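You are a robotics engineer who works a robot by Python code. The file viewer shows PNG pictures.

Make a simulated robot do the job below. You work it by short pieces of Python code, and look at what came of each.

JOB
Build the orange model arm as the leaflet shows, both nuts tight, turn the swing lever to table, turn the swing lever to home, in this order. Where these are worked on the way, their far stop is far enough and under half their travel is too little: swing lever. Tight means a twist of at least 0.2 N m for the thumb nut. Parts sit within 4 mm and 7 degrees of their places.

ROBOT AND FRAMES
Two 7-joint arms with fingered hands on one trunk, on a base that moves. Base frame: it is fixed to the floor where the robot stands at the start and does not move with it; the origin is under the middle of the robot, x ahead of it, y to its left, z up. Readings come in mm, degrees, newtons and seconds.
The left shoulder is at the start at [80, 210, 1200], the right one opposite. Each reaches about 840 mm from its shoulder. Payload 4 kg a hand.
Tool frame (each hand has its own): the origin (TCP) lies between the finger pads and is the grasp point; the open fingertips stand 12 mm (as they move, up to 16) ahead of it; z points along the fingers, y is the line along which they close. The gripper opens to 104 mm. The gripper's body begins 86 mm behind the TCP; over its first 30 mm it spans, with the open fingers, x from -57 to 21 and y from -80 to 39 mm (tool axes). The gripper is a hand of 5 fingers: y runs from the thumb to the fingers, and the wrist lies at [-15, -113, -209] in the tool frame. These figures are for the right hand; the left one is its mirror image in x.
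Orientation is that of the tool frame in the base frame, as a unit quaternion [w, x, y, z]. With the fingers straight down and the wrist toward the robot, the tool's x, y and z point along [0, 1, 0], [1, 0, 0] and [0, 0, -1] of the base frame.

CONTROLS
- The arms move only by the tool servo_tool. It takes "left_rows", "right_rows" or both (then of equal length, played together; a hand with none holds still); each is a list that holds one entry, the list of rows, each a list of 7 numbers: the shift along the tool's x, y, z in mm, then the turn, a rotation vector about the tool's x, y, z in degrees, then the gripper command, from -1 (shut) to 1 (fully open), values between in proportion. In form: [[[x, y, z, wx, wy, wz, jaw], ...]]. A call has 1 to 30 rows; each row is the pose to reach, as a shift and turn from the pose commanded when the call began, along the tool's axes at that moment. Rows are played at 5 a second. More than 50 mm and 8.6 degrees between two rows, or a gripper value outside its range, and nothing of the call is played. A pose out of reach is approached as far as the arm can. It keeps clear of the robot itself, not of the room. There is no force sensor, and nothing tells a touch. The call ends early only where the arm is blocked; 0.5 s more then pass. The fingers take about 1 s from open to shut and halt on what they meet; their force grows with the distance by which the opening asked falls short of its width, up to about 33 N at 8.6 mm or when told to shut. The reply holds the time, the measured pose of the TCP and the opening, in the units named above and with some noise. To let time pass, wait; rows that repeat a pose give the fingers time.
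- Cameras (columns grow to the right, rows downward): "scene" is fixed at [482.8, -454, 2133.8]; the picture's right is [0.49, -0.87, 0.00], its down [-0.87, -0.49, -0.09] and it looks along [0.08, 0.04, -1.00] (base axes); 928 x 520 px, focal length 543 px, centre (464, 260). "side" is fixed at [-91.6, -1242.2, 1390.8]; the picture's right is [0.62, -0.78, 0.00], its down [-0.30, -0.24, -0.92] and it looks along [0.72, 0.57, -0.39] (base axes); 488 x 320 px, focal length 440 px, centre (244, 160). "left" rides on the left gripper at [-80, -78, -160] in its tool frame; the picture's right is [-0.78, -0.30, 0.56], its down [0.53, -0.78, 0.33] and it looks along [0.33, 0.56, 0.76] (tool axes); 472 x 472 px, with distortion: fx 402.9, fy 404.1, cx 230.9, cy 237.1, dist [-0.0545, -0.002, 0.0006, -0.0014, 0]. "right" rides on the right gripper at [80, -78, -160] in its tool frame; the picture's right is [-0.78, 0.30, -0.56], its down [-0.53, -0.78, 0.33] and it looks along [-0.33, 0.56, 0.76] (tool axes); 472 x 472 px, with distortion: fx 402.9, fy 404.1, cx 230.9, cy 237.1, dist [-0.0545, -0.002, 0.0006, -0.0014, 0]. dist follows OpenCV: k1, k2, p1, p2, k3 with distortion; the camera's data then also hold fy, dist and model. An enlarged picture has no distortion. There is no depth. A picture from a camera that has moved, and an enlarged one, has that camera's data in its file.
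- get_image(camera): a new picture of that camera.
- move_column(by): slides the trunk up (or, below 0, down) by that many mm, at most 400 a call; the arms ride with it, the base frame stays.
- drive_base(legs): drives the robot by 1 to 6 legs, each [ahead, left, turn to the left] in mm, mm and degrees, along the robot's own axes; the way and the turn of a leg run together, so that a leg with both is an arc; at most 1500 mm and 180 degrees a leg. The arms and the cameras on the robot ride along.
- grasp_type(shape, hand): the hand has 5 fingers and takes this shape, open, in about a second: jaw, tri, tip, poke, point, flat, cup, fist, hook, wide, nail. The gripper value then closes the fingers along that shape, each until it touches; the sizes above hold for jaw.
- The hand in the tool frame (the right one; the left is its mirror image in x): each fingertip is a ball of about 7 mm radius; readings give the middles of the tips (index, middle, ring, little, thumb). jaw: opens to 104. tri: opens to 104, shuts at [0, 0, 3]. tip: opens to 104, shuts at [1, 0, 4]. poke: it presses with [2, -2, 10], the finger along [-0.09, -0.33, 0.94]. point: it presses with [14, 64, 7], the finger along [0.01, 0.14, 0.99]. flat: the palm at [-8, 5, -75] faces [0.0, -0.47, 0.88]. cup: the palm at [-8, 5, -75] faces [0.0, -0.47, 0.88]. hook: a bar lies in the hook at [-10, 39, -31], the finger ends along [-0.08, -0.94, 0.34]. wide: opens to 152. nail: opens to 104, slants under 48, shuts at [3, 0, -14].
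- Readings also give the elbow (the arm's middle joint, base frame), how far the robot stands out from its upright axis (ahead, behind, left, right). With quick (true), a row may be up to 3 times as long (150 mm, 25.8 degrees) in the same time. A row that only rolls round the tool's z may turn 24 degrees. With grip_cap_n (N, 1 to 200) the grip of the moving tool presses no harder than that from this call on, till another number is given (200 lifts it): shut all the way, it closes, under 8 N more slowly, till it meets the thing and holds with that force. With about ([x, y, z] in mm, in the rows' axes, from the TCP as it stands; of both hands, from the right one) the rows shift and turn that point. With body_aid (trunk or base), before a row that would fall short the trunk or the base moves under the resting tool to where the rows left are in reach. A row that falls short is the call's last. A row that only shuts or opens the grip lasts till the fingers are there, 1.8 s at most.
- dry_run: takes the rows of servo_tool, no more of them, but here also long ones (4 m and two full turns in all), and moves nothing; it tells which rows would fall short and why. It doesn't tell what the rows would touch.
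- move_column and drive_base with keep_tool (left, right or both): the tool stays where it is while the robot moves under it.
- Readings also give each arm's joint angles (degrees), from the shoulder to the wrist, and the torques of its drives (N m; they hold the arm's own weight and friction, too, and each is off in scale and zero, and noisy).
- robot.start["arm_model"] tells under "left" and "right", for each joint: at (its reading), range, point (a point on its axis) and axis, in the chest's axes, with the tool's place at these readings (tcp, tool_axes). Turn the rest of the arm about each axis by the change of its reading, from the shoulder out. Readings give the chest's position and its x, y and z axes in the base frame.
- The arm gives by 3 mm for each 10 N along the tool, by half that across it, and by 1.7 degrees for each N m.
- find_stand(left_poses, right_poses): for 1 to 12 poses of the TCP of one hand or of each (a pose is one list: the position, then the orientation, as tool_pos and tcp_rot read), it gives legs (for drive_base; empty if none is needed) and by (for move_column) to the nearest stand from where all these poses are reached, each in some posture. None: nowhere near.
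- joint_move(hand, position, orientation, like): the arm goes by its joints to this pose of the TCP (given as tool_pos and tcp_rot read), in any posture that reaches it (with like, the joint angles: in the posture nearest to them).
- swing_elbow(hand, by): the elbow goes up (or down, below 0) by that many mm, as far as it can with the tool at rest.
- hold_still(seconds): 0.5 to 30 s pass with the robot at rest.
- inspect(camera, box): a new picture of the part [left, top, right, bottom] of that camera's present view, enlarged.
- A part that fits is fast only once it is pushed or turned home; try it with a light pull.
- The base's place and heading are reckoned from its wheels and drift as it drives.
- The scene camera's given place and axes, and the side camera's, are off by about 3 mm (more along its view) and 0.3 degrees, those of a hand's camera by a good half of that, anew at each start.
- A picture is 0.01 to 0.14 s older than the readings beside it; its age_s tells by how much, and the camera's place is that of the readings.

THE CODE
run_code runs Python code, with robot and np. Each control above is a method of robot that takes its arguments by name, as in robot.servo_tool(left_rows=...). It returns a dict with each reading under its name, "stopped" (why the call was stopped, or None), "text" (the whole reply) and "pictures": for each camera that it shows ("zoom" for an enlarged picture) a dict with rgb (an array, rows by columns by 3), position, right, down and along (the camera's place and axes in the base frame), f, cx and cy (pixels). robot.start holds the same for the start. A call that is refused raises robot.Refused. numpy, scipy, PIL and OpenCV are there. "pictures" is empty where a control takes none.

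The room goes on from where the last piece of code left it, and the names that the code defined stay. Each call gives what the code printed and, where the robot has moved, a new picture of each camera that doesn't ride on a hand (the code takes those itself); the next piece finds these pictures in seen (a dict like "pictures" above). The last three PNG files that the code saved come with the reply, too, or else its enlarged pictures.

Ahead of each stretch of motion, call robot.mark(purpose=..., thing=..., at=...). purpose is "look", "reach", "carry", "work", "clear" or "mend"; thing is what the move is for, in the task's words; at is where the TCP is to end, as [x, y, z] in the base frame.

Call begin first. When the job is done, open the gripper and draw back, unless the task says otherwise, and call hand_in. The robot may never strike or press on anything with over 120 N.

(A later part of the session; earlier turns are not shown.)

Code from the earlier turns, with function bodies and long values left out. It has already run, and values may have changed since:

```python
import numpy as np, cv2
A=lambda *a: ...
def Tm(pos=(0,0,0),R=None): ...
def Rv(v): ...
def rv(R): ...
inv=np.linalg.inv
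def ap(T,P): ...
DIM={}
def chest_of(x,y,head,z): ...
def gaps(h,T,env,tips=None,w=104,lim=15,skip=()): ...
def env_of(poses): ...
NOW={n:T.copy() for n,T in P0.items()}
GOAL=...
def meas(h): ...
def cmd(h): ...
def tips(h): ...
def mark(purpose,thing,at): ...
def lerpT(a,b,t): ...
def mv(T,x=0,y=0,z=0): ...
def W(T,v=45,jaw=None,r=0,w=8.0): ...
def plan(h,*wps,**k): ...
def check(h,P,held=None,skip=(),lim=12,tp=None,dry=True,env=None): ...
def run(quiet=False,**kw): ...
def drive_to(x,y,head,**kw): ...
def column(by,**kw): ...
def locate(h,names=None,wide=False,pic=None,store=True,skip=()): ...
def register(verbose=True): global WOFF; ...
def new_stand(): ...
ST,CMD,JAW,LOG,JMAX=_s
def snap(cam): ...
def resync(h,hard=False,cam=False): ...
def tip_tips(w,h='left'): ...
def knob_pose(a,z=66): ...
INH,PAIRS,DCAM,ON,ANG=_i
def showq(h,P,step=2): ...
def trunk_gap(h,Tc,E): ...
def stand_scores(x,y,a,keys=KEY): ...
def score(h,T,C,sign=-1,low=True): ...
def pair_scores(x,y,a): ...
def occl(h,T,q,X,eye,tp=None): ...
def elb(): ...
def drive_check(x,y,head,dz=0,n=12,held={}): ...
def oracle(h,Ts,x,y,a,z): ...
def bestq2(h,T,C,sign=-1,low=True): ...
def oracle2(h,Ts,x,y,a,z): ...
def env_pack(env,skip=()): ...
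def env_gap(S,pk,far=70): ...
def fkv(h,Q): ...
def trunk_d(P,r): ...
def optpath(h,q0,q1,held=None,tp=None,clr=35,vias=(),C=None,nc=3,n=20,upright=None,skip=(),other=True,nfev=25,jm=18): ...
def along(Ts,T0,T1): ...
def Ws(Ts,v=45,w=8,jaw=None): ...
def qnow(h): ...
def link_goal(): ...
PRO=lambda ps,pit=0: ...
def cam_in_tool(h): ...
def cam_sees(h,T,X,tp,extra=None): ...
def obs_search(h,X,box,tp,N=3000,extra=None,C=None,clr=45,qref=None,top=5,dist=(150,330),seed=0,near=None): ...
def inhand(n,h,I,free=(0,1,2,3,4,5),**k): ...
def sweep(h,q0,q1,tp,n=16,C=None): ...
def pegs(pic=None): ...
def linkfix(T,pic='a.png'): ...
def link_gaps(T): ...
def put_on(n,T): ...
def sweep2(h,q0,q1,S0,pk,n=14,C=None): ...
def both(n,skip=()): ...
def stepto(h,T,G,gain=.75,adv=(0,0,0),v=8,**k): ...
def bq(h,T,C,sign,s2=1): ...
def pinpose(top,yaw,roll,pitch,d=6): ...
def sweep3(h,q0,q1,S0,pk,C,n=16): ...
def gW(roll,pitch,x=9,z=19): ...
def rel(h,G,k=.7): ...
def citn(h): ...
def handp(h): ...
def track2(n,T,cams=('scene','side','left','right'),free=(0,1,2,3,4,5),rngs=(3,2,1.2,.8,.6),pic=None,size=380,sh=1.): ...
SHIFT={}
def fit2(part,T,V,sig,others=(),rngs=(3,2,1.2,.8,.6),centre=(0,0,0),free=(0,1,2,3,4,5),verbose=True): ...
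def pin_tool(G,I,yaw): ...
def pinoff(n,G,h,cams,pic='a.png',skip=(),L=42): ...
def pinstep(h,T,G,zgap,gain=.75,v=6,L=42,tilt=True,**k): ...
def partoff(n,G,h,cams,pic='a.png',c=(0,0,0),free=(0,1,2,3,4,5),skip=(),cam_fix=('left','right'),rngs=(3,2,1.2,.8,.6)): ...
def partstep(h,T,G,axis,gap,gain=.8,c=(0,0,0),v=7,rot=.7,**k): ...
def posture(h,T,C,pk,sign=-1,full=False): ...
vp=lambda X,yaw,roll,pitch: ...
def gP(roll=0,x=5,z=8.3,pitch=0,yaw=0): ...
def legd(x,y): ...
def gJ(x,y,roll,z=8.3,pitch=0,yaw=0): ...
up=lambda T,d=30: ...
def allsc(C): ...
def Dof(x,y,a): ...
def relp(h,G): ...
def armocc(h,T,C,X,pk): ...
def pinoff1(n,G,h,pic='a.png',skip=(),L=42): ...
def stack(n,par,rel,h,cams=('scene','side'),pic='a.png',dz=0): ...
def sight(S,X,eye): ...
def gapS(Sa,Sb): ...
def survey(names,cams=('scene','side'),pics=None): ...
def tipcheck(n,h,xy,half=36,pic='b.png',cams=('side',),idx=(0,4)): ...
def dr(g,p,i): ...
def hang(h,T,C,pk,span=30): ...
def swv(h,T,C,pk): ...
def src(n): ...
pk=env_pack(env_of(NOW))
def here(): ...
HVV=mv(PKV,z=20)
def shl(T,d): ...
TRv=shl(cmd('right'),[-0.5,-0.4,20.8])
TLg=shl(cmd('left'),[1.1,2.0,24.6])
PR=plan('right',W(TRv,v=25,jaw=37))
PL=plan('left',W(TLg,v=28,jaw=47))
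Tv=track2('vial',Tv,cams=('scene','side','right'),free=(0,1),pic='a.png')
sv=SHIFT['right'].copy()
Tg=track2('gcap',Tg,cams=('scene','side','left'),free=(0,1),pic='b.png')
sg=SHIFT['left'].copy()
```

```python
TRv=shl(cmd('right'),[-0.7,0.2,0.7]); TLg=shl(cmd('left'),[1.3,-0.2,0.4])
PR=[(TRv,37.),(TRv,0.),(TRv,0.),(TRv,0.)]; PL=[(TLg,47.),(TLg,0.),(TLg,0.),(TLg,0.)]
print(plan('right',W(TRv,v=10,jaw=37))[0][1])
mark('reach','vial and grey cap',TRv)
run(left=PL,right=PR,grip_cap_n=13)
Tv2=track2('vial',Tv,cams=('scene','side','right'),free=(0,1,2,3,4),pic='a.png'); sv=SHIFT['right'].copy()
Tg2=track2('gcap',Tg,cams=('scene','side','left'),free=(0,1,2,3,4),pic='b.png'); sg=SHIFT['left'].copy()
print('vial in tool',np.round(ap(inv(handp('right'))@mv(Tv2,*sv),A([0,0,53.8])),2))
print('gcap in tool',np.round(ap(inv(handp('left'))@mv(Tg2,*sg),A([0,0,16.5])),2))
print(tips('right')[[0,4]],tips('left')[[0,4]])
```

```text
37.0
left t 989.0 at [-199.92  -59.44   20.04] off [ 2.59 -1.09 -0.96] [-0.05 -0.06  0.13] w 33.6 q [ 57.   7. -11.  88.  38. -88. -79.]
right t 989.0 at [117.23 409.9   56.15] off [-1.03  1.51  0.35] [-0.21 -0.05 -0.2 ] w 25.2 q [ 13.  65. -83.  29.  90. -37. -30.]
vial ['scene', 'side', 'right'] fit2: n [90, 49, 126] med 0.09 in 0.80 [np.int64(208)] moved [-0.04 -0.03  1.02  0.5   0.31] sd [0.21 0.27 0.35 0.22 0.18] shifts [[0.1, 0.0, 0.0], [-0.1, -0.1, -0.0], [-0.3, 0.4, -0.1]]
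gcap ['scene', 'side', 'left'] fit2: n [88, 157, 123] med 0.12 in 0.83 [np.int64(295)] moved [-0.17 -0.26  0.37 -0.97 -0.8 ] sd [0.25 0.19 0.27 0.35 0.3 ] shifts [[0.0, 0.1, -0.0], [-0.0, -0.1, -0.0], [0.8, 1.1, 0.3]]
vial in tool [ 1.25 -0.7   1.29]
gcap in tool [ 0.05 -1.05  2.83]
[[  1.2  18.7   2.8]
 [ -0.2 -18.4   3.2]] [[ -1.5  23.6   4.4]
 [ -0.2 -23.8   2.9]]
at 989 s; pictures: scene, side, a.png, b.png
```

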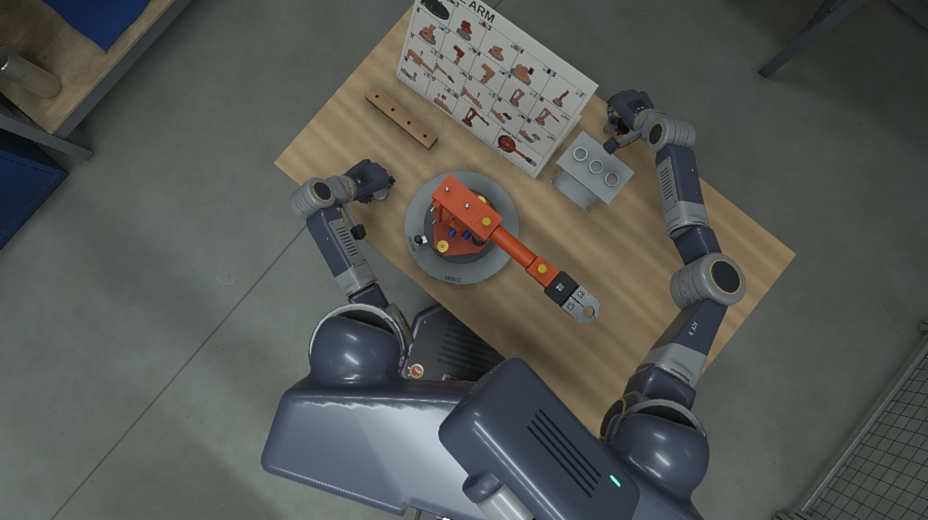

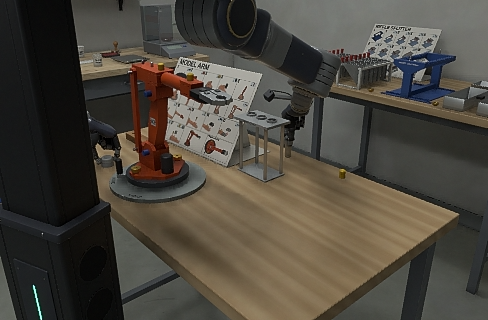

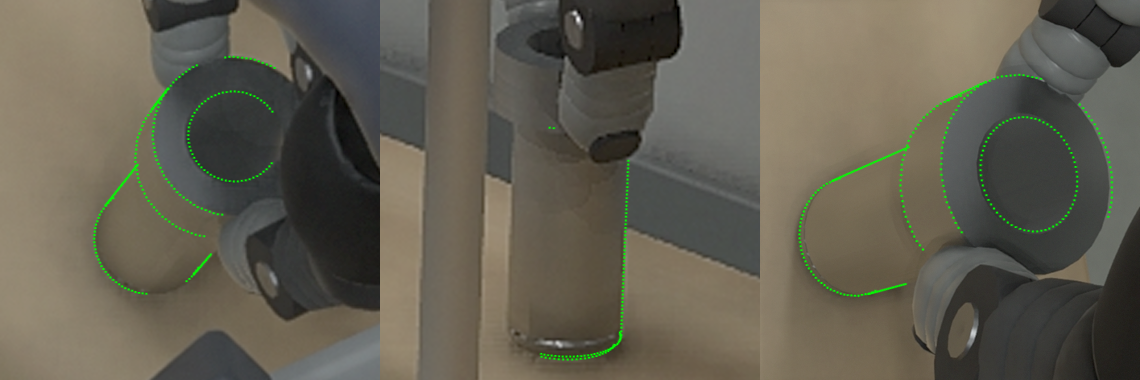

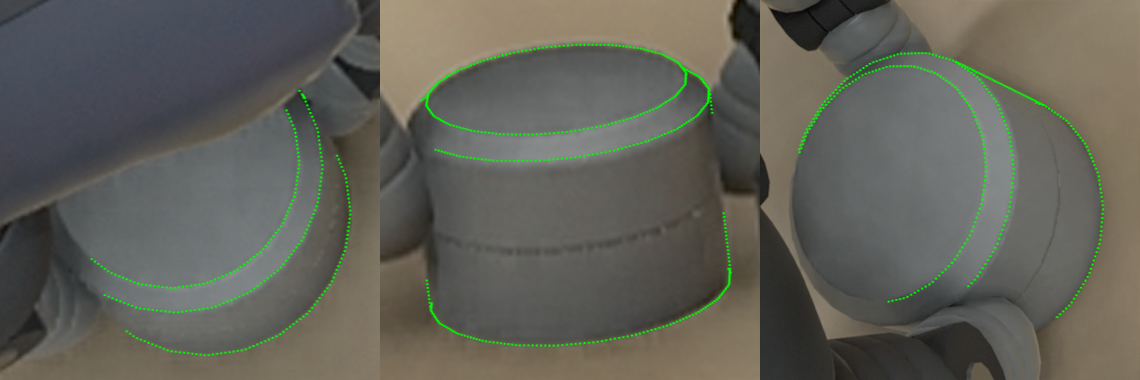

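```python
INH['vial']=inv(handp('right'))@mv(Tv2,*sv); INH['gcap']=inv(handp('left'))@mv(Tg2,*sg)
print(np.round(INH['vial'],2)); print(np.round(INH['gcap'],2))
print(np.round(NOW['jawL'],3),np.round(NOW['jawR'],3),np.round(GOAL['vial'],2),np.round(GOAL['jawL'],2),np.round(NOW['elbow'],3),np.round(GOAL['gcap'],2),np.round(GOAL['ycap'],2))
print(DIM['jaw'] if 'jaw' in DIM else [k for k in DIM])
print(DIM.get('jawL'),DIM.get('jawR'),DIM.get('elbow'))
print(posture('right',pin_tool(GOAL['vial'],INH['vial'],50),chest_of(296,-535,12,1460),pk))
```

```text
[[-0.74  0.67  0.    1.03]
 [ 0.67  0.74 -0.01 -0.1 ]
 [-0.01 -0.01 -1.   55.09]
 [ 0.    0.    0.    1.  ]]
[[ 0.38  0.93  0.01 -0.13]
 [ 0.92 -0.38  0.01 -1.25]
 [ 0.02  0.01 -1.   19.33]
 [ 0.    0.    0.    1.  ]]
[[  0.99   0.02   0.15 269.03]
 [ -0.02   1.    -0.01  10.27]
 [ -0.15   0.01   0.99 297.76]
 [  0.     0.     0.     1.  ]] [[  0.99   0.03   0.14 268.39]
 [ -0.03   1.    -0.01 -17.36]
 [ -0.14   0.01   0.99 297.09]
 [  0.     0.     0.     1.  ]] [[  1.     0.01   0.02 299.18]
 [ -0.01   1.    -0.01  -1.91]
 [ -0.02   0.01   1.   267.24]
 [  0.     0.     0.     1.  ]] [[  1.     0.     0.05 268.9 ]
 [ -0.     1.    -0.    11.25]
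 [ -0.05   0.     1.   298.89]
 [  0.     0.     0.     1.  ]] [[  1.     0.     0.02  41.89]
 [ -0.     1.    -0.    -0.02]
 [ -0.02   0.     1.   267.81]
 [  0.     0.     0.     1.  ]] [[  1.     0.     0.01  14.17]
 [ -0.     1.    -0.     0.35]
 [ -0.01   0.     1.   325.84]
 [  0.     0.     0.     1.  ]] [[  1.     0.     0.01 -31.43]
 [ -0.     1.    -0.     0.47]
 [ -0.01   0.     1.   326.25]
 [  0.     0.     0.     1.  ]]
['base', 'turn', 'foot', 'A2', 'elbow', 'link', 'tube', 'wrist', 'grip', 'jawR', 'jawL', 'motor', 'gcap', 'ycap', 'vial', 'nut1', 'nut2', 'blue1', 'blue2', 'yel1', 'yel2']
{'h': np.float64(11.649811301001913), 'x0': np.float64(-10.754250896436412), 'hw': np.float64(12.097237579772173), 'x1': np.float64(35.926389706453), 'x2': np.float64(50.383976324291254), 'nx': np.float64(31.92140107331108), 'ny': np.float64(13.890719026741547), 'nr': np.float64(11.506162635937205), 'hs': np.float64(5.478310687324943)} {'h': np.float64(12.282783110886326), 'x0': np.float64(-10.744009263971032), 'hw': np.float64(12.077283637752023), 'x1': np.float64(35.943540431705316), 'x2': np.float64(50.62528258735512), 'nx': np.float64(31.931675436649343), 'ny': np.float64(13.842798863666784), 'nr': np.float64(11.32842446515036), 'hs': np.float64(5.391479753083234)} {'hw': np.float64(25.194572893015536), 'hi': np.float64(15.765081081659812), 'nx': np.float64(25.85970956276547), 'zb': np.float64(23.64021870110464), 'zt': np.float64(57.939739994565045), 'xf': np.float64(34.80110244747911), 'xr': np.float64(-89.79119290324385), 'zl': np.float64(-19.25913431723745), 'zk': np.float64(-9.644272459657275), 'px': np.float64(-74.02353806627953), 'pz': np.float64(40.97347254819342), 'pl': np.float64(46.73060612401225), 'p1': np.float64(-73.93488070685189), 'p2': np.float64(-28.31575959831772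), 'pt': np.float64(69.84505694683874), 'fz': 40.9, 'fs': np.float64(10.249621556085216), 'hx': 17.1}
50.79185938388183
at 989 s; pictures: none, as the robot has not moved
```

```python
def vial_goal(JL,JR):
    dl,dr=DIM['jawL'],DIM['jawR']
    a=ap(JL,A([dl['nx'],-dl['ny'],12.0])); b=ap(JR,A([dr['nx'],dr['ny'],12.0]))
    R=JL[:3,:3]@Rv(0.5*rv(JL[:3,:3].T@JR[:3,:3])) if False else None
    z=JL[:3,2]+JR[:3,2]; z/=np.linalg.norm(z); x=JL[:3,0]+JR[:3,0]; x-=z*(x@z); x/=np.linalg.norm(x)
    G=np.eye(4); G[:3,:3]=np.c_[x,np.cross(z,x),z]; G[:3,3]=(a+b)/2-z*(DIM['vial']['h']-DIM['vial']['hf'])
    return G,a,b
GOAL['vial'],a,b=vial_goal(NOW['jawL'],NOW['jawR']); print(a,b); print(np.round(GOAL['vial'],2))
E_=NOW['elbow']
GOAL['gcap']=E_@mv(np.eye(4),DIM['elbow']['p2'],0,DIM['elbow']['zt']); GOAL['ycap']=E_@mv(np.eye(4),DIM['elbow']['p1'],0,DIM['elbow']['zt'])
print(GOAL['gcap'][:3,3],GOAL['ycap'][:3,3])
envN={k:v for k,v in NOW.items() if k not in('vial','gcap','ycap')}
pk0=env_pack(env_of(envN))
import time; t0=time.time()
def best(h,Ts,C,pk_):
    s=[posture(h,T,C,pk_) for T in Ts]; s=[-99 if x is None else x for x in s]
    i=int(np.argmax(s)); return i,round(float(s[i]))
yv=[10,30,50,70,90]; yg=[-100,-80,-60,-40,-20]; yy=[30,50,70,90,110]
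Tvs=[mv(pin_tool(GOAL['vial'],INH['vial'],y),z=dz) for y in yv for dz in (0,)]
Tvh=[mv(T,z=62) for T in Tvs]
Tgs=[pin_tool(GOAL['gcap'],INH['gcap'],y) for y in yg]
Tys=[vp(ap(GOAL['ycap'],A([0,0,15])),y,0,0) for y in yy]
YX=NOW['ycap'][:3,3]; yp=[-20,0,20,40,60]
Typ=[vp((YX[0],YX[1],15),y,0,0) for y in yp]
for (x,y,hh) in [(296,-535,12),(257,-362,14.6),(280,-420,14),(300,-450,14),(330,-420,14),(330,-420,5),(360,-430,14),(330,-450,20),(250,-440,10)]:
    C=chest_of(x,y,hh,1460)
    i,s=best('right',Tvs,C,pk0); i2,s2=best('right',Tvh,C,pk0); j,sg_=best('left',Tgs,C,pk0); k,sy=best('right',Tys,C,pk0)
    out=[]
    for z in (1200,1250,1300):
        l,sp=best('right',Typ,chest_of(x,y,hh,z),pk0); out.append((z,yp[l],sp))
    print((x,y,hh),'vial',yv[i],s,'hover',yv[i2],s2,'gcap',yg[j],sg_,'ycap',yy[k],sy,'pick',out)
print(time.time()-t0)
```

```text
[302.08  -4.33 304.84] [302.05  -4.54 304.73]
[[  0.99   0.02   0.14 295.42]
 [ -0.02   1.    -0.01  -3.97]
 [ -0.14   0.01   0.99 258.46]
 [  0.     0.     0.     1.  ]]
[ 14.95  -0.22 326.4 ] [-30.65  -0.21 327.48]
(296, -535, 12) vial 70 55 hover 70 53 gcap -20 52 ycap 50 35 pick [(1200, -20, -99), (1250, -20, -99), (1300, -20, -99)]
(257, -362, 14.6) vial 90 27 hover 90 23 gcap -80 44 ycap 90 53 pick [(1200, 0, 34), (1250, 0, 28), (1300, 0, 16)]
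(280, -420, 14) vial 90 39 hover 90 36 gcap -60 48 ycap 70 53 pick [(1200, -20, -99), (1250, -20, -99), (1300, -20, -99)]
(300, -450, 14) vial 90 46 hover 90 43 gcap -40 51 ycap 70 53 pick [(1200, -20, -99), (1250, -20, -99), (1300, -20, -99)]
(330, -420, 14) vial 90 41 hover 90 38 gcap -60 47 ycap 70 51 pick [(1200, -20, -99), (1250, -20, -99), (1300, -20, -99)]
(330, -420, 5) vial 90 48 hover 90 45 gcap -80 38 ycap 50 41 pick [(1200, -20, -99), (1250, -20, -99), (1300, -20, -99)]
(360, -430, 14) vial 90 45 hover 90 41 gcap -60 46 ycap 50 41 pick [(1200, -20, -99), (1250, -20, -99), (1300, -20, -99)]
(330, -450, 20) vial 90 43 hover 90 39 gcap -40 52 ycap 70 53 pick [(1200, -20, -99), (1250, -20, -99), (1300, -20, -99)]
(250, -440, 10) vial 90 44 hover 90 43 gcap -60 49 ycap 70 53 pick [(1200, -20, -99), (1250, -20, -99), (1300, -20, -99)]
1.2847175598144531
at 989 s; pictures: none, as the robot has not moved
```

```python
yv=[60,75,90,105,120]; yg=[-110,-95,-80,-65,-50]; yy=[50,70,90,110]
Tvs=[pin_tool(GOAL['vial'],INH['vial'],y) for y in yv]; Tvh=[mv(T,z=62) for T in Tvs]
Tgs=[pin_tool(GOAL['gcap'],INH['gcap'],y) for y in yg]
Tys=[vp(ap(GOAL['ycap'],A([0,0,15])),y,0,0) for y in yy]
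print(np.round(knob_pose(0),2),np.round(knob_pose(60),2))
res=[]
for x in (220,250,280,310,340):
  for y in (-350,-365,-380):
    for hh in (0,7,14,21):
        C=chest_of(x,y,hh,1460)
        i,s=best('right',Tvs,C,pk0); i2,s2=best('right',Tvh,C,pk0); j,sg_=best('left',Tgs,C,pk0); k,sy=best('right',Tys,C,pk0)
        l,sp=best('right',Typ,chest_of(x,y,hh,1220),pk0)
        res.append((min(s,s2,sg_,sy,sp),(x,y,hh),yv[i],s,s2,yg[j],sg_,yy[k],sy,yp[l],sp))
res.sort(key=lambda r:-r[0])
for r in res[:14]: print(r)
```

```text
[[ -0.     1.    -0.   -52.  ]
 [  0.97   0.     0.26 -91.  ]
 [  0.26   0.    -0.97  69.19]
 [  0.     0.     0.     1.  ]] [[ -0.84   0.5   -0.22  52.81]
 [  0.48   0.87   0.13 -90.54]
 [  0.26   0.    -0.97  69.19]
 [  0.     0.     0.     1.  ]]
(33, (280, -350, 14), 120, 36, 33, -80, 44, 90, 54, 0, 34)
(32, (220, -350, 14), 120, 34, 32, -95, 43, 90, 52, 0, 39)
(32, (220, -365, 14), 120, 36, 34, -80, 45, 90, 52, 0, 32)
(32, (250, -350, 14), 120, 35, 32, -80, 44, 90, 52, 0, 37)
(32, (280, -380, 21), 120, 36, 34, -65, 48, 90, 53, 0, 32)
(32, (310, -365, 21), 120, 35, 32, -65, 47, 90, 54, 0, 36)
(32, (340, -365, 21), 120, 37, 33, -50, 46, 90, 52, 0, 32)
(31, (280, -365, 21), 120, 34, 31, -65, 49, 90, 53, 0, 39)
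(31, (310, -350, 14), 120, 37, 34, -80, 42, 90, 53, 0, 31)
(30, (250, -365, 14), 120, 38, 35, -80, 44, 90, 53, 0, 30)
(30, (340, -350, 21), 120, 34, 30, -65, 45, 90, 53, 0, 38)
(29, (250, -380, 21), 120, 31, 29, -65, 49, 90, 52, 0, 34)
(29, (310, -350, 21), 120, 32, 29, -65, 47, 90, 53, 0, 42)
(29, (310, -380, 21), 120, 38, 35, -50, 48, 90, 53, 0, 29)
at 989 s; pictures: none, as the robot has not moved
```

```python
def tab(h,T,C,pk_,step=2):
    a,g,m,Q,E=swv(h,T,C,pk_)
    for k in range(0,len(a),step): print('   ',int(a[k]),'gap',int(g[k]),'mg',int(m[k]),np.round(Q[k]).astype(int),np.round(E[k]).astype(int))
S7=(280,-372,18); C7=chest_of(*S7,1460)
for y in (90,110):
    print('vial yaw',y); tab('right',pin_tool(GOAL['vial'],INH['vial'],y),C7,pk0)
    print('hover'); tab('right',mv(pin_tool(GOAL['vial'],INH['vial'],y),z=66),C7,pk0,3)
```

```text
vial yaw 90
    -110 gap 120 mg 12 [ -40   94  120  120  -59 -103 -157] [193 -86 643]
    -90 gap 120 mg -1 [ -47   79  111  120  -45 -117 -146] [ 179 -124  559]
    -70 gap 120 mg -11 [ -52   62  103  120  -27 -127 -130] [ 197 -160  474]
    -50 gap 76 mg -16 [ -56   45   94  120   -3 -131 -108] [ 246 -190  399]
    -30 gap 55 mg -13 [ -55   27   84  120   22 -128  -86] [ 319 -211  344]
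    -10 gap 80 mg -4 [ -38   11   57  120   42 -119  -68] [ 407 -219  315]
    10 gap 120 mg 8 [  68   11  -57  120   56 -106  -56] [ 501 -214  315]
    30 gap 120 mg 21 [ 85  27 -84 120  68 -91 -47] [ 588 -197  344]
    50 gap 120 mg 21 [ 86  45 -94 120  77 -74 -42] [ 659 -169  399]
    70 gap 120 mg 24 [  83   62 -103  120   86  -57  -39] [ 704 -134  474]
    90 gap 120 mg 26 [  77   79 -111  120   96  -40  -40] [719 -96 559]
    110 gap 120 mg 26 [  70   94 -120  120  114  -23  -48] [700 -60 643]
hover
    -110 gap 120 mg 7 [ -43  103  108  124  -70 -107 -152] [ 190 -108  684]
    -80 gap 120 mg -15 [ -48   77   94  124  -48 -130 -136] [ 179 -132  545]
    -50 gap 64 mg -27 [ -46   50   79  124   -8 -143 -102] [ 240 -150  417]
    -20 gap 46 mg -20 [ -28   26   49  124   37 -136  -62] [ 357 -157  337]
    10 gap 120 mg 0 [  41   21  -29  124   64 -115  -41] [ 499 -151  325]
    40 gap 120 mg 22 [ 73  42 -72 124  80 -90 -33] [ 627 -135  384]
    70 gap 120 mg 22 [ 79  68 -89 124  94 -64 -31] [ 707 -112  499]
    100 gap 120 mg 22 [  76   94 -103  124  113  -38  -39] [718 -89 639]
vial yaw 110
    -110 gap 120 mg 2 [ -39   94  118  113  -71 -105 -169] [195 -83 643]
    -90 gap 120 mg -5 [ -45   79  107  113  -57 -120 -161] [ 182 -115  560]
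    -70 gap 120 mg -17 [ -49   63   97  113  -37 -132 -147] [ 201 -145  476]
    -50 gap 59 mg -24 [ -50   46   87  113  -10 -139 -125] [ 248 -168  402]
    -30 gap 49 mg -22 [ -44   30   71  113   20 -138 -100] [ 320 -182  348]
    -10 gap 54 mg -13 [ -19   16   36  113   44 -129  -81] [ 405 -185  318]
    10 gap 120 mg 0 [  45   16  -36  113   62 -115  -69] [ 496 -177  318]
    30 gap 120 mg 15 [  70   30  -71  113   75 -100  -63] [ 580 -158  348]
    50 gap 120 mg 31 [ 75  46 -87 113  86 -83 -60] [ 647 -132  402]
    70 gap 120 mg 32 [ 75  63 -97 113  97 -67 -60] [ 690 -101  476]
    90 gap 120 mg 34 [  71   79 -107  113  111  -51  -65] [703 -69 560]
    110 gap 120 mg 29 [  65   94 -118  113  131  -36  -77] [684 -39 643]
hover
    -110 gap 120 mg 4 [ -42  103  107  116  -80 -111 -165] [ 193 -102  683]
    -80 gap 120 mg -19 [ -46   78   91  116  -57 -134 -154] [ 183 -121  547]
    -50 gap 55 mg -34 [ -43   52   74  116  -14 -150 -120] [ 242 -133  423]
    -20 gap 37 mg -28 [ -22   30   42  116   41 -144  -74] [ 355 -133  345]
    10 gap 120 mg -7 [  33   26  -23  116   70 -122  -55] [ 492 -122  333]
    40 gap 120 mg 17 [ 64  44 -66 116  88 -97 -50] [ 615 -104  391]
    70 gap 120 mg 30 [ 72  69 -86 116 105 -72 -53] [692 -82 503]
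    100 gap 120 mg 29 [  70   94 -102  116  127  -49  -65] [703 -62 638]
at 989 s; pictures: none, as the robot has not moved
```

```python
NOW_V0=NOW.pop('vial'); NOW_G0=NOW.pop('gcap')
mark('carry','vial and grey cap',mv(cmd('right'),z=125))
column(125)
resync('right',hard=True); resync('left',hard=True); DCAM.clear()
print(ST['right_gripper_width'],ST['left_gripper_width'],JAW)
Tv3=track2('vial',meas('right')@INH['vial'],cams=('scene','side','right'),free=(0,1,2,3,4),pic='a.png'); sv=SHIFT['right'].copy()
Tg3=track2('gcap',meas('left')@INH['gcap'],cams=('scene','side','left'),free=(0,1,2,3,4),pic='b.png'); sg=SHIFT['left'].copy()
print(np.round(inv(handp('right'))@mv(Tv3,*sv),2)); print(np.round(inv(handp('left'))@mv(Tg3,*sg),2))
```

```text
column None [324.5, -573.1, 1459.2]
24.5 32.7 {'left': 0.0, 'right': 0.0}
vial ['scene', 'side', 'right'] fit2: n [95, 121, 138] med 0.08 in 0.86 [np.int64(298)] moved [-1.08 -0.07 -0.15  0.6  -0.49] sd [0.21 0.26 0.28 0.21 0.18] shifts [[0.1, 0.1, 0.0], [-0.1, -0.1, -0.0], [-0.8, 1.3, 0.5]]
gcap ['scene', 'side', 'left'] fit2: n [99, 152, 144] med 0.08 in 0.92 [np.int64(354)] moved [ 1.07 -1.5  -1.85  0.25 -0.42] sd [0.24 0.18 0.25 0.27 0.25] shifts [[0.0, 0.1, 0.0], [-0.0, -0.1, -0.0], [1.1, 1.0, 0.2]]
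[[-0.74  0.67  0.01 -0.16]
 [ 0.67  0.74 -0.01  0.6 ]
 [-0.02  0.   -1.   56.99]
 [ 0.    0.    0.    1.  ]]
[[ 0.38  0.93  0.01  0.22]
 [ 0.93 -0.38  0.01 -0.7 ]
 [ 0.01  0.01 -1.   19.84]
 [ 0.    0.    0.    1.  ]]
at 991 s; pictures: scene, side, a.png, b.png
```

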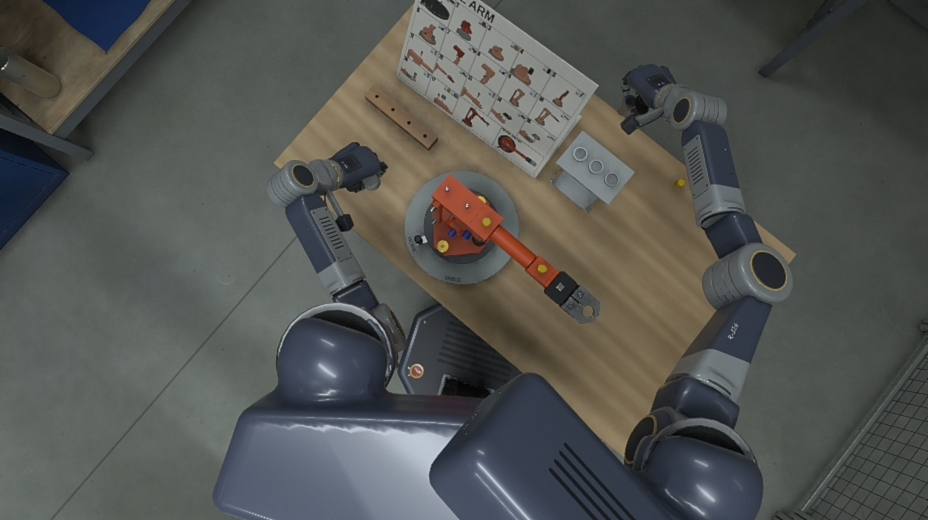

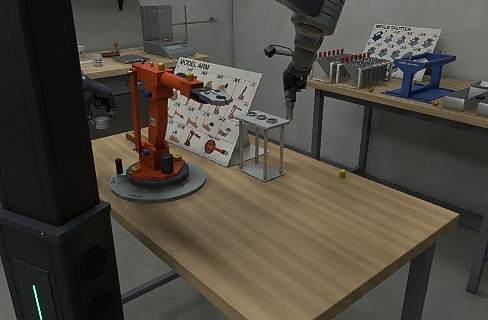

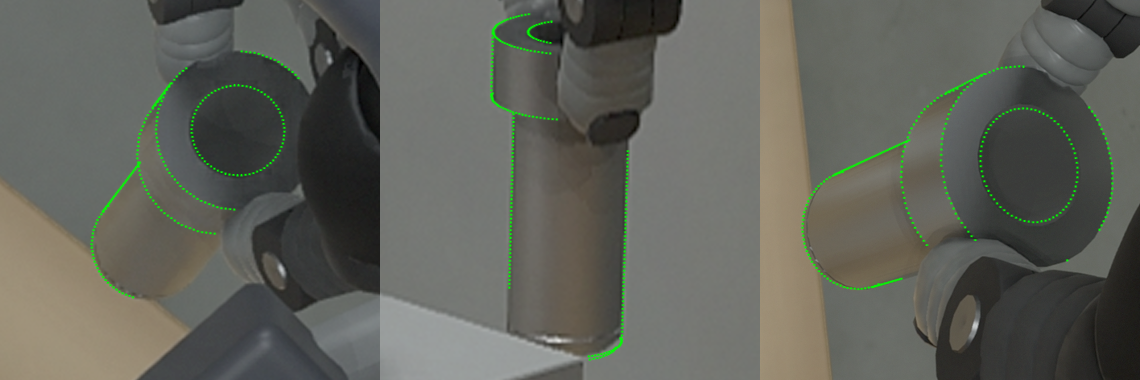

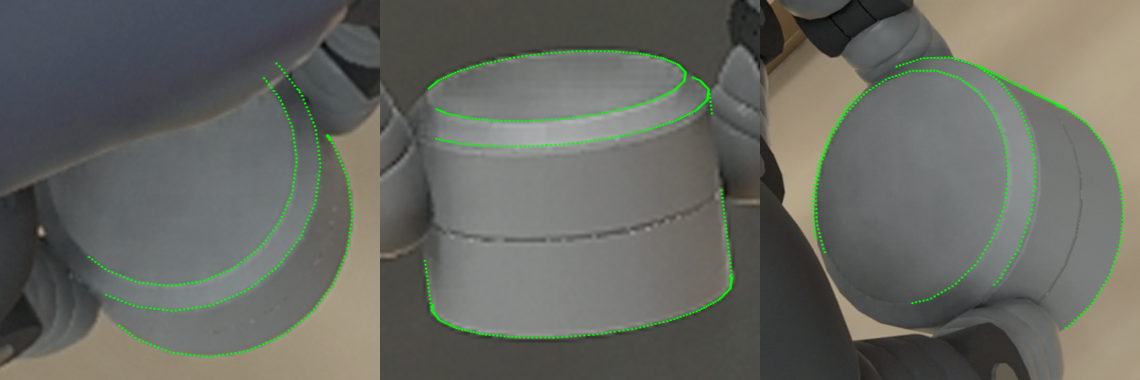

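```python
INH['vial']=inv(handp('right'))@mv(Tv3,*sv); INH['gcap']=inv(handp('left'))@mv(Tg3,*sg)
INH['vial'][2,3]=56.3
D7=Dof(*S7); print(np.round(D7,2))
YV=100
GV=pin_tool(GOAL['vial'],INH['vial'],YV)
axv=GOAL['vial'][:3,2]
HVV=mv(GV,*(axv*(46.8+14)))
PRE=inv(D7)@mv(HVV,x=0,y=15,z=22)
print(np.round(GV,2)); print(np.round(PRE,2))
T0=cmd('right')
PR=plan('right',W(mv(lerpT(T0,PRE,0.08),z=60),v=120,r=45),W(mv(lerpT(T0,PRE,0.55),z=45),v=170,r=70),W(PRE,v=150))
check('right',PR,held='vial',lim=60); showq('right',PR,2)
```

```text
[[  1.     0.08  -0.    26.11]
 [ -0.08   1.     0.   -78.66]
 [  0.    -0.     1.    -0.26]
 [  0.     0.     0.     1.  ]]
[[  0.17  -0.98  -0.13 303.43]
 [ -0.98  -0.18  -0.    -3.88]
 [ -0.02   0.13  -0.99 314.19]
 [  0.     0.     0.     1.  ]]
[[  0.25  -0.96  -0.13 278.55]
 [ -0.97  -0.25  -0.01 110.2 ]
 [ -0.02   0.13  -0.99 396.61]
 [  0.     0.     0.     1.  ]]
Traceback (most recent call last):
  File "code364", line 12, in <module>
    check('right',PR,held='vial',lim=60); showq('right',PR,2)
    ~~~~~^^^^^^^^^^^^^^^^^^^^^^^^^^^^^^^
KeyError: 'v'
at 991 s; pictures: none, as the robot has not moved
```

```python
check('right',PR,held=('vial',INH['vial']),lim=60); showq('right',PR,2)
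```

```text
right 12 rows; margin 28 end q [ 75.  73. -84. 118. 106. -69. -44.] gaps {'leaf/palm': (39.6, 1), 'leaf/held': (45.4, 0), 'leaf/f0': (32.2, 3), 'stab/held': (56.5, 3)}
  dry: every row is in reach
   [120. 407. 185.] [ 14  66 -84  30  91 -38 -29] 28
   [128. 392. 230.] [ 22  68 -86  45  85 -42 -21] 43
   [162. 329. 292.] [ 38  72 -88  71  85 -48 -20] 52
   [212. 235. 345.] [ 55  72 -87  95  92 -57 -29] 52
   [254. 155. 379.] [ 68  72 -85 110 100 -65 -39] 37
   [276. 115. 395.] [ 74  72 -84 117 105 -69 -44] 30
at 991 s; pictures: scene, side
```

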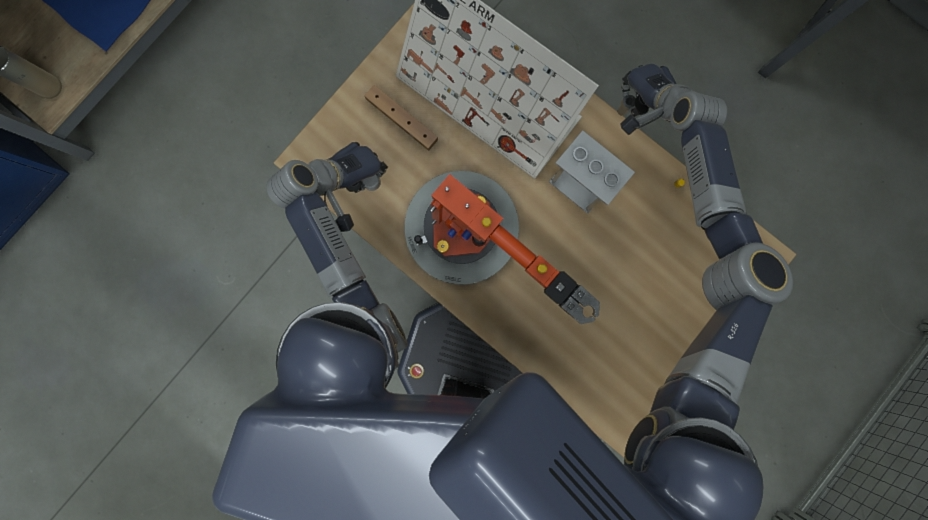

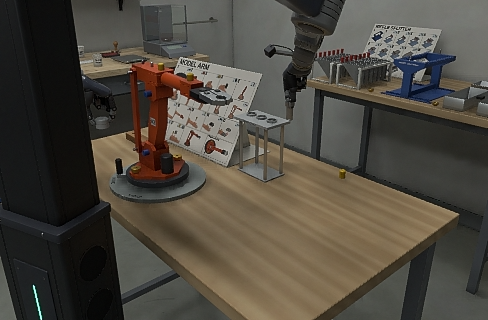

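```python
for y in (-50,-70,-90):
    print('gcap yaw',y, gaps('left',pin_tool(GOAL['gcap'],INH['gcap'],y),env_of(envN),tips=tip_tips(50,'left'),w=50,lim=25)); tab('left',pin_tool(GOAL['gcap'],INH['gcap'],y),C7,pk0,3)
YG=-70
GG=pin_tool(GOAL['gcap'],INH['gcap'],YG)
LWAIT=inv(D7)@vp((-140,-15,375),-55,0,0)
L0=cmd('left')
PL=plan('left',W(mv(lerpT(L0,LWAIT,0.5),x=-10,z=25),v=150,r=60),W(LWAIT,v=130))
check('left',PL,held=('gcap',INH['gcap']),lim=70); showq('left',PL,2)
```

```text
gcap yaw -50 {'tube': (17.1, 'tip'), 'yel2': (12.7, 'tip'), 'elbow': (9.1, 'tip'), 'link': (21.0, 'tip')}
    -110 gap 120 mg 23 [ -44  100  110  106  -66  -91 -134] [ 201 -104  669]
    -80 gap 120 mg 3 [ -48   76   92  106  -44 -111 -120] [ 220 -119  541]
    -50 gap 73 mg -8 [ -45   53   72  106  -15 -123  -96] [ 178 -159  424]
    -20 gap 80 mg -7 [ -24   33   38  106   19 -123  -68] [  85 -214  350]
    10 gap 84 mg 5 [  23   29  -21  106   47 -109  -45] [ -33 -268  339]
    40 gap 120 mg 25 [ 52  45 -63 106  67 -89 -32] [-145 -307  393]
    70 gap 120 mg 40 [ 60  68 -86 106  84 -66 -26] [-221 -321  499]
    100 gap 120 mg 31 [  58   92 -104  106  104  -42  -28] [-240 -307  627]
gcap yaw -70 {'tube': (17.2, 'tip'), 'yel2': (2.9, 'tip'), 'elbow': (7.6, 'tip'), 'link': (17.6, 'tip')}
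    -110 gap 120 mg 16 [ -40   99  110   97  -75  -98 -145] [182 -93 665]
    -80 gap 120 mg -3 [ -43   77   90   97  -51 -118 -135] [ 199 -105  543]
    -50 gap 60 mg -16 [ -39   55   68   97  -18 -131 -112] [ 158 -141  433]
    -20 gap 63 mg -15 [ -19   38   34   97   22 -131  -83] [  70 -191  363]
    10 gap 80 mg -1 [  19   34  -18   97   54 -117  -61] [ -42 -242  352]
    40 gap 120 mg 18 [ 46  48 -58  97  77 -97 -52] [-147 -281  404]
    70 gap 120 mg 40 [ 55  70 -83  97  97 -74 -50] [-218 -296  504]
    100 gap 120 mg 32 [  53   92 -103   97  121  -53  -58] [-235 -284  625]
gcap yaw -90 {'tube': (17.2, 'tip'), 'yel2': (-2.0, 'tip'), 'elbow': (3.4, 'tip'), 'link': (17.5, 'tip')}
    -110 gap 120 mg 11 [ -37   98  110   88  -84 -104 -157] [171 -88 660]
    -80 gap 120 mg -8 [ -40   78   88   88  -60 -123 -150] [186 -98 546]
    -50 gap 64 mg -22 [ -35   58   64   88  -25 -137 -129] [ 146 -129  442]
    -20 gap 55 mg -23 [ -17   42   30   88   20 -138  -99] [  62 -172  377]
    10 gap 60 mg -9 [  15   40  -16   88   57 -125  -77] [ -44 -216  367]
    40 gap 120 mg 9 [  39   52  -54   88   82 -106  -69] [-143 -249  415]
    70 gap 120 mg 30 [ 47  71 -81  88 104 -85 -70] [-209 -262  509]
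    100 gap 120 mg 32 [  47   91 -102   88  128  -66  -79] [-224 -251  622]
left 9 rows; margin 18 end q [ 62.  61. -58.  84.  89. -97. -58.] gaps {}
  dry: every row is in reach
   [-201.  -56.  152.] [ 62   8 -18  89  39 -88 -78] 27
   [-199.  -37.  200.] [ 75  16 -40  92  46 -93 -70] 22
   [-192.    1.  291.] [ 73  37 -52  92  66 -97 -59] 18
   [-176.   38.  357.] [ 66  56 -58  87  84 -96 -57] 19
   [-170.   51.  379.] [ 62  61 -58  84  89 -97 -58] 18
at 991 s; pictures: scene, side
```

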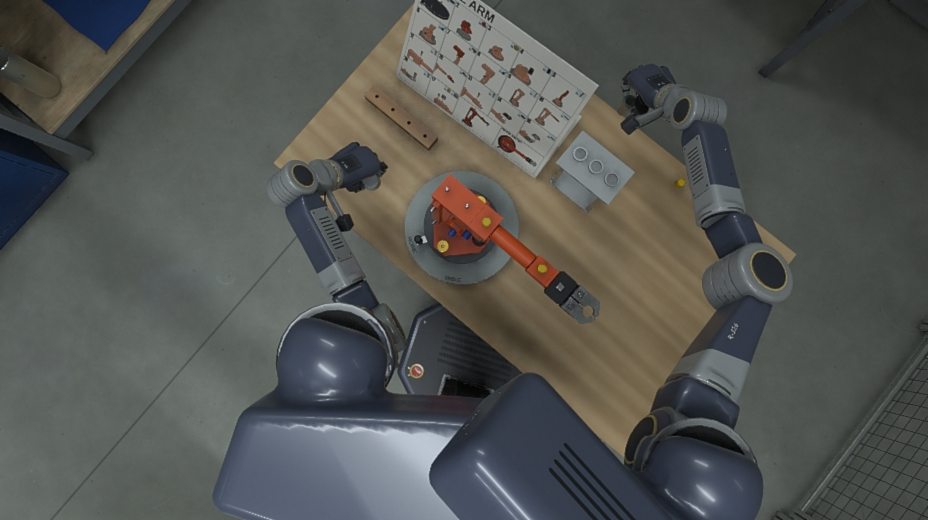

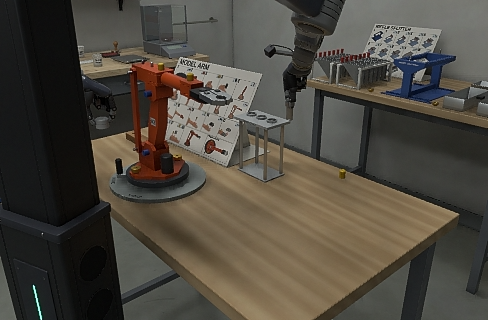

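```python
YG=-48
LWAIT=inv(D7)@vp((-140,-15,375),YG,0,0)
PL=plan('left',W(mv(lerpT(L0,LWAIT,0.5),x=-10,z=25),v=120,r=60),W(LWAIT,v=110))
check('left',PL,held=('gcap',INH['gcap']),lim=70)
mark('carry','vial',PRE)
run(left=PL,right=PR)
print(ST['right_elbow'],ST['left_elbow'])
drive_check(*S7,held={'right':'vial','left':'gcap'})
```

```text
left 9 rows; margin 16 end q [ 63.  58. -56.  88.  84. -96. -51.] gaps {}
  dry: every row is in reach
Traceback (most recent call last):
  File "code367", line 6, in <module>
    run(left=PL,right=PR)
    ~~~^^^^^^^^^^^^^^^^^^
Refused: row 5 steps farther than a row can; nothing moved
at 991 s; pictures: scene, side
```

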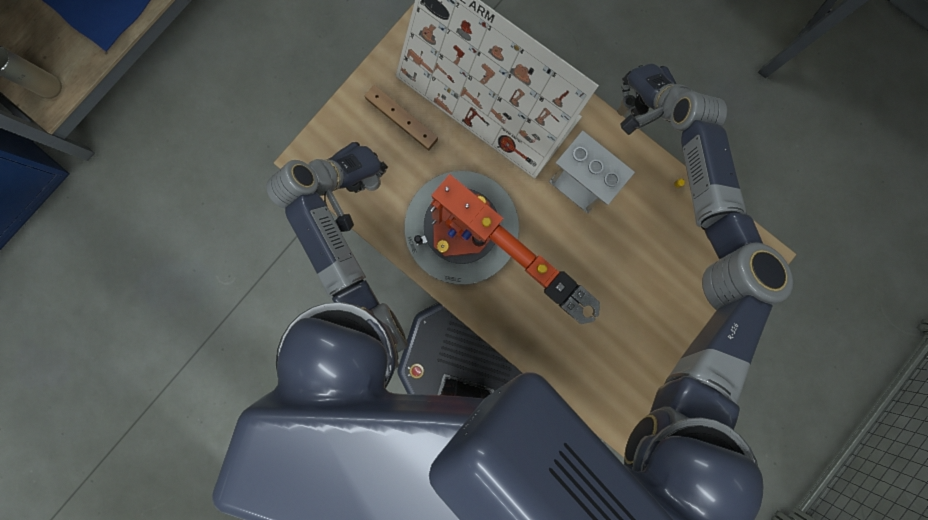

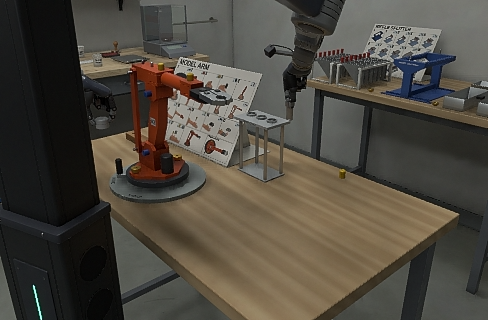

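```python
PL=plan('left',W(mv(lerpT(L0,LWAIT,0.5),x=-10,z=25),v=28,r=60),W(LWAIT,v=28),acc=8)
PR=plan('right',W(mv(lerpT(T0,PRE,0.08),z=60),v=32,r=45),W(mv(lerpT(T0,PRE,0.55),z=45),v=36,r=70),W(PRE,v=36),acc=9)
check('left',PL,held=('gcap',INH['gcap']),lim=70); check('right',PR,held=('vial',INH['vial']),lim=45)
mark('carry','vial',PRE)
run(left=PL,right=PR)
print(ST['right_elbow'],ST['left_elbow'])
drive_check(*S7,held={'right':'vial','left':'gcap'})
```

```text
left 13 rows; margin 21 end q [ 65.  60. -59.  88.  86. -94. -51.] gaps {}
  dry: every row is in reach
right 16 rows; margin 28 end q [ 75.  78. -87. 118. 110. -64. -46.] gaps {'leaf/palm': (41.0, 0), 'leaf/f0': (34.6, 4)}
  dry: every row is in reach
left t 995.2 at [-168.77   50.53  376.7 ] off [ 1.55 -0.21 -2.14] [-0.11  0.2   0.04] w 32.6 q [  50.   47.  -32.   88.   67. -111.  -56.]
right t 995.2 at [279.83 109.87 396.51] off [ 1.27 -0.33 -0.11] [ 0.11 -0.03  0.2 ] w 24.8 q [ 75.  74. -85. 118. 107. -67. -44.]
[551.8, -1031.1, 1378.3] [446.0, -161.5, 1243.4]
left ends at [-138.  -16.  377.]
right ends at [313.  10. 396.]
{('left', 'elbow'): (58, 11), ('right', 'grip'): (31, 7), ('right', 'jawL'): (33, 5), ('right', 'wrist'): (41, 7), ('right', 'jawR'): (34, 8)}
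at 995 s; pictures: scene, side
```

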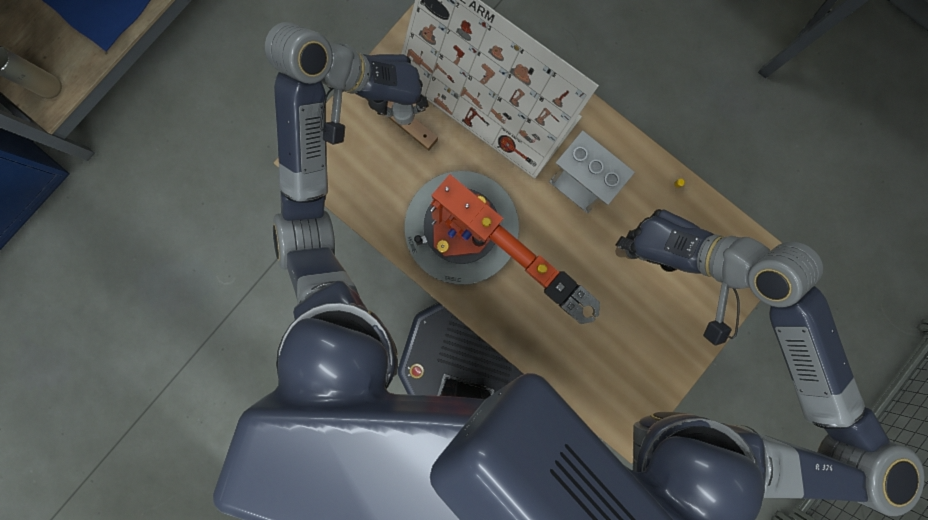

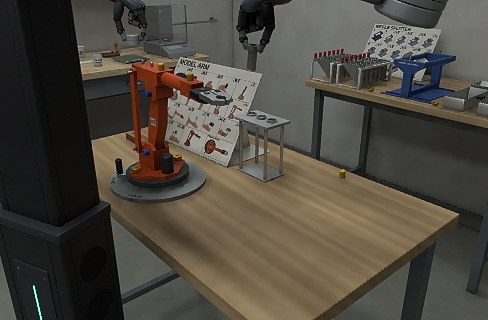

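```python
p=seen['scene']
for u,v in ((925,335),(850,430),(790,515)):
    d=A(p['along'])+A(p['right'])*(u-p['cx'])/p['f']+A(p['down'])*(v-p['cy'])/p['f']
    X=A(p['position'])-d*p['position'][2]/d[2]; print(np.round(X), round(np.linalg.norm(X[:2]-A(ST['right_elbow'][:2]))))
    assert np.linalg.norm(X[:2]-A(ST['right_elbow'][:2]))>450
mark('carry','vial',D7@PRE)
drive_to(*S7)
new_stand(); DCAM.clear()
print(here())
locate('right',wide=True,skip=('vial','gcap'),pic='a.png'); locate('left',wide=True,skip=('vial','gcap'),pic='b.png')
```

```text
[ 1268. -2073.     0.] 1265
[  799. -1974.     0.] 975
[  404. -1912.     0.] 893
drove [-94.23  29.53] -4.317122433069872 stopped None now [ 286.58 -372.01] 18.517118994050023
(np.float64(286.58241412937366), np.float64(-372.0063554178551), np.float64(18.517118994050023))
right sees ['elbow', 'base', 'turn', 'link', 'foot', 'grip', 'jawR', 'wrist', 'jawL'] n 3175 med 0.18 in 0.78 delta [ 0.97 -1.26  1.28  0.06  0.15 -0.2 ] sd [0.28 0.07 0.37 0.03 0.03 0.03]
left sees ['elbow', 'base', 'link', 'turn', 'foot', 'A2', 'yel2', 'blue2', 'blue1'] n 2779 med 0.23 in 0.66 delta [ 1.33 -2.34  0.63  0.05  0.07 -0.42] sd [0.14 0.15 0.3  0.03 0.04 0.1 ]
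at 997 s; pictures: scene, side, a.png, b.png
```

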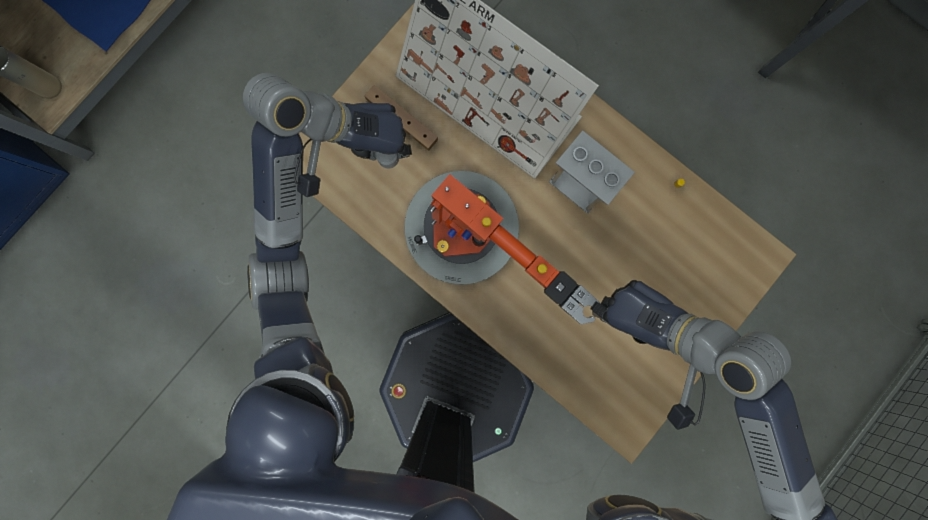

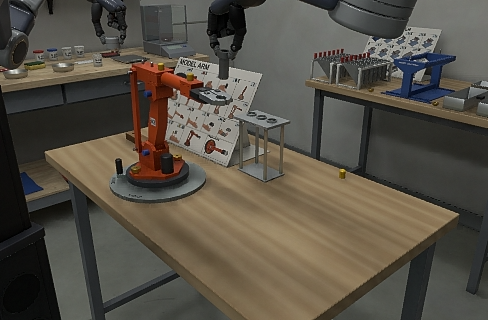

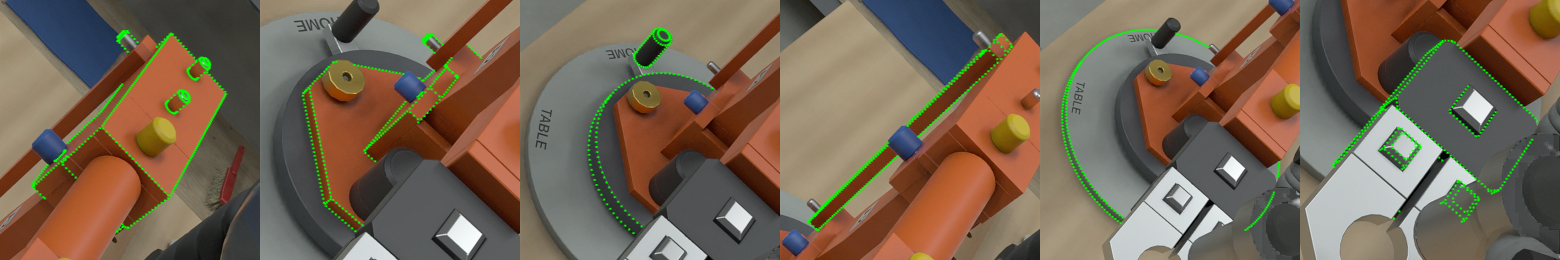

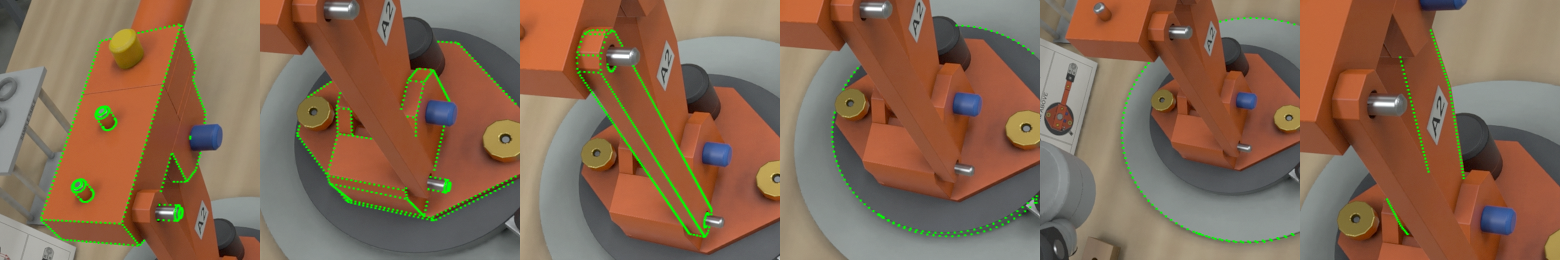

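```python
register(); resync('right',hard=True); resync('left',hard=True)
for n,pic in (('jawR','a.png'),('jawL','b.png')):
    T=track2(n,NOW[n],cams=('scene','side','right'),pic=pic); NOW[n]=T
GOAL['vial'],a,b=vial_goal(NOW['jawL'],NOW['jawR']); print(a,b); print(np.round(GOAL['vial'],3))
Tv=track2('vial',meas('right')@INH['vial'],cams=('side','right'),free=(0,1,2,3,4),pic='c.png'); sv=SHIFT['right'].copy()
print(np.round(Tv,3)); print(np.round(inv(handp('right'))@mv(Tv,*sv),2))
```

```text
mount L [ 1.1  -1.27  0.8   0.11 -0.17 -0.37] [0.16 0.14 0.18 0.02 0.02 0.02]
mount R [ 0.38  0.56  1.6  -0.08  0.14  0.05] [0.15 0.15 0.2  0.02 0.02 0.02]
world [-1.43 -0.7  -0.3   0.03  0.03  0.12] stand [-1.7  -2.94  0.13  0.01  0.02 -0.01] shift at turntable [ 1.38 -1.77  0.4 ]
  res right 6 [ 1.05 -5.31 -0.14  0.13 -0.95  2.5 ]
  res right 7 [ 0.08 -0.19 -0.16 -1.02 -0.25 -0.5 ]
  res right 8 [-0.42  0.77  0.87  0.04  0.11 -0.04]
  res left 8 [-0.05 -0.5   0.23  0.03  0.04 -0.25]
jawR ['scene', 'side', 'right'] fit2: n [210, 202, 200] med 0.11 in 0.86 [np.int64(503)] moved [-0.06 -0.01 -0.08 -0.02  0.1   0.07] sd [0.21 0.19 0.22 0.32 0.24 0.17] shifts [[0.1, 0.2, 0.0], [-0.1, -0.2, -0.0], [0.2, -0.5, -0.5]]
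jawL ['scene', 'side', 'right'] fit2: n [143, 171, 148] med 0.11 in 0.88 [np.int64(389)] moved [-0.02 -0.05 -0.05 -0.21  0.05 -0.02] sd [0.21 0.2  0.23 0.43 0.27 0.2 ] shifts [[0.1, 0.1, 0.0], [-0.1, -0.1, -0.0], [0.1, -0.4, -0.5]]
[302.06  -4.37 304.83] [301.98  -4.53 304.62]
[[  0.99   0.02   0.14 295.31]
 [ -0.02   1.    -0.01  -4.08]
 [ -0.14   0.     0.99 258.41]
 [  0.     0.     0.     1.  ]]
vial ['side', 'right'] fit2: n [159, 134] med 0.11 in 0.86 [np.int64(244)] moved [-0.64 -0.93  1.02  0.06 -1.08] sd [0.98 0.78 0.33 0.22 0.28] shifts [[-0.0, -0.0, 0.0], [0.2, 0.0, -0.3]]
[[ -0.79  -0.6    0.12 304.3 ]
 [  0.6   -0.8   -0.02   0.73]
 [  0.11   0.06   0.99 342.97]
 [  0.     0.     0.     1.  ]]
[[-0.74  0.67  0.01  0.45]
 [ 0.67  0.74  0.01 -0.31]
 [ 0.    0.02 -1.   56.18]
 [ 0.    0.    0.    1.  ]]
at 997 s; pictures: a.png, b.png, c.png
```

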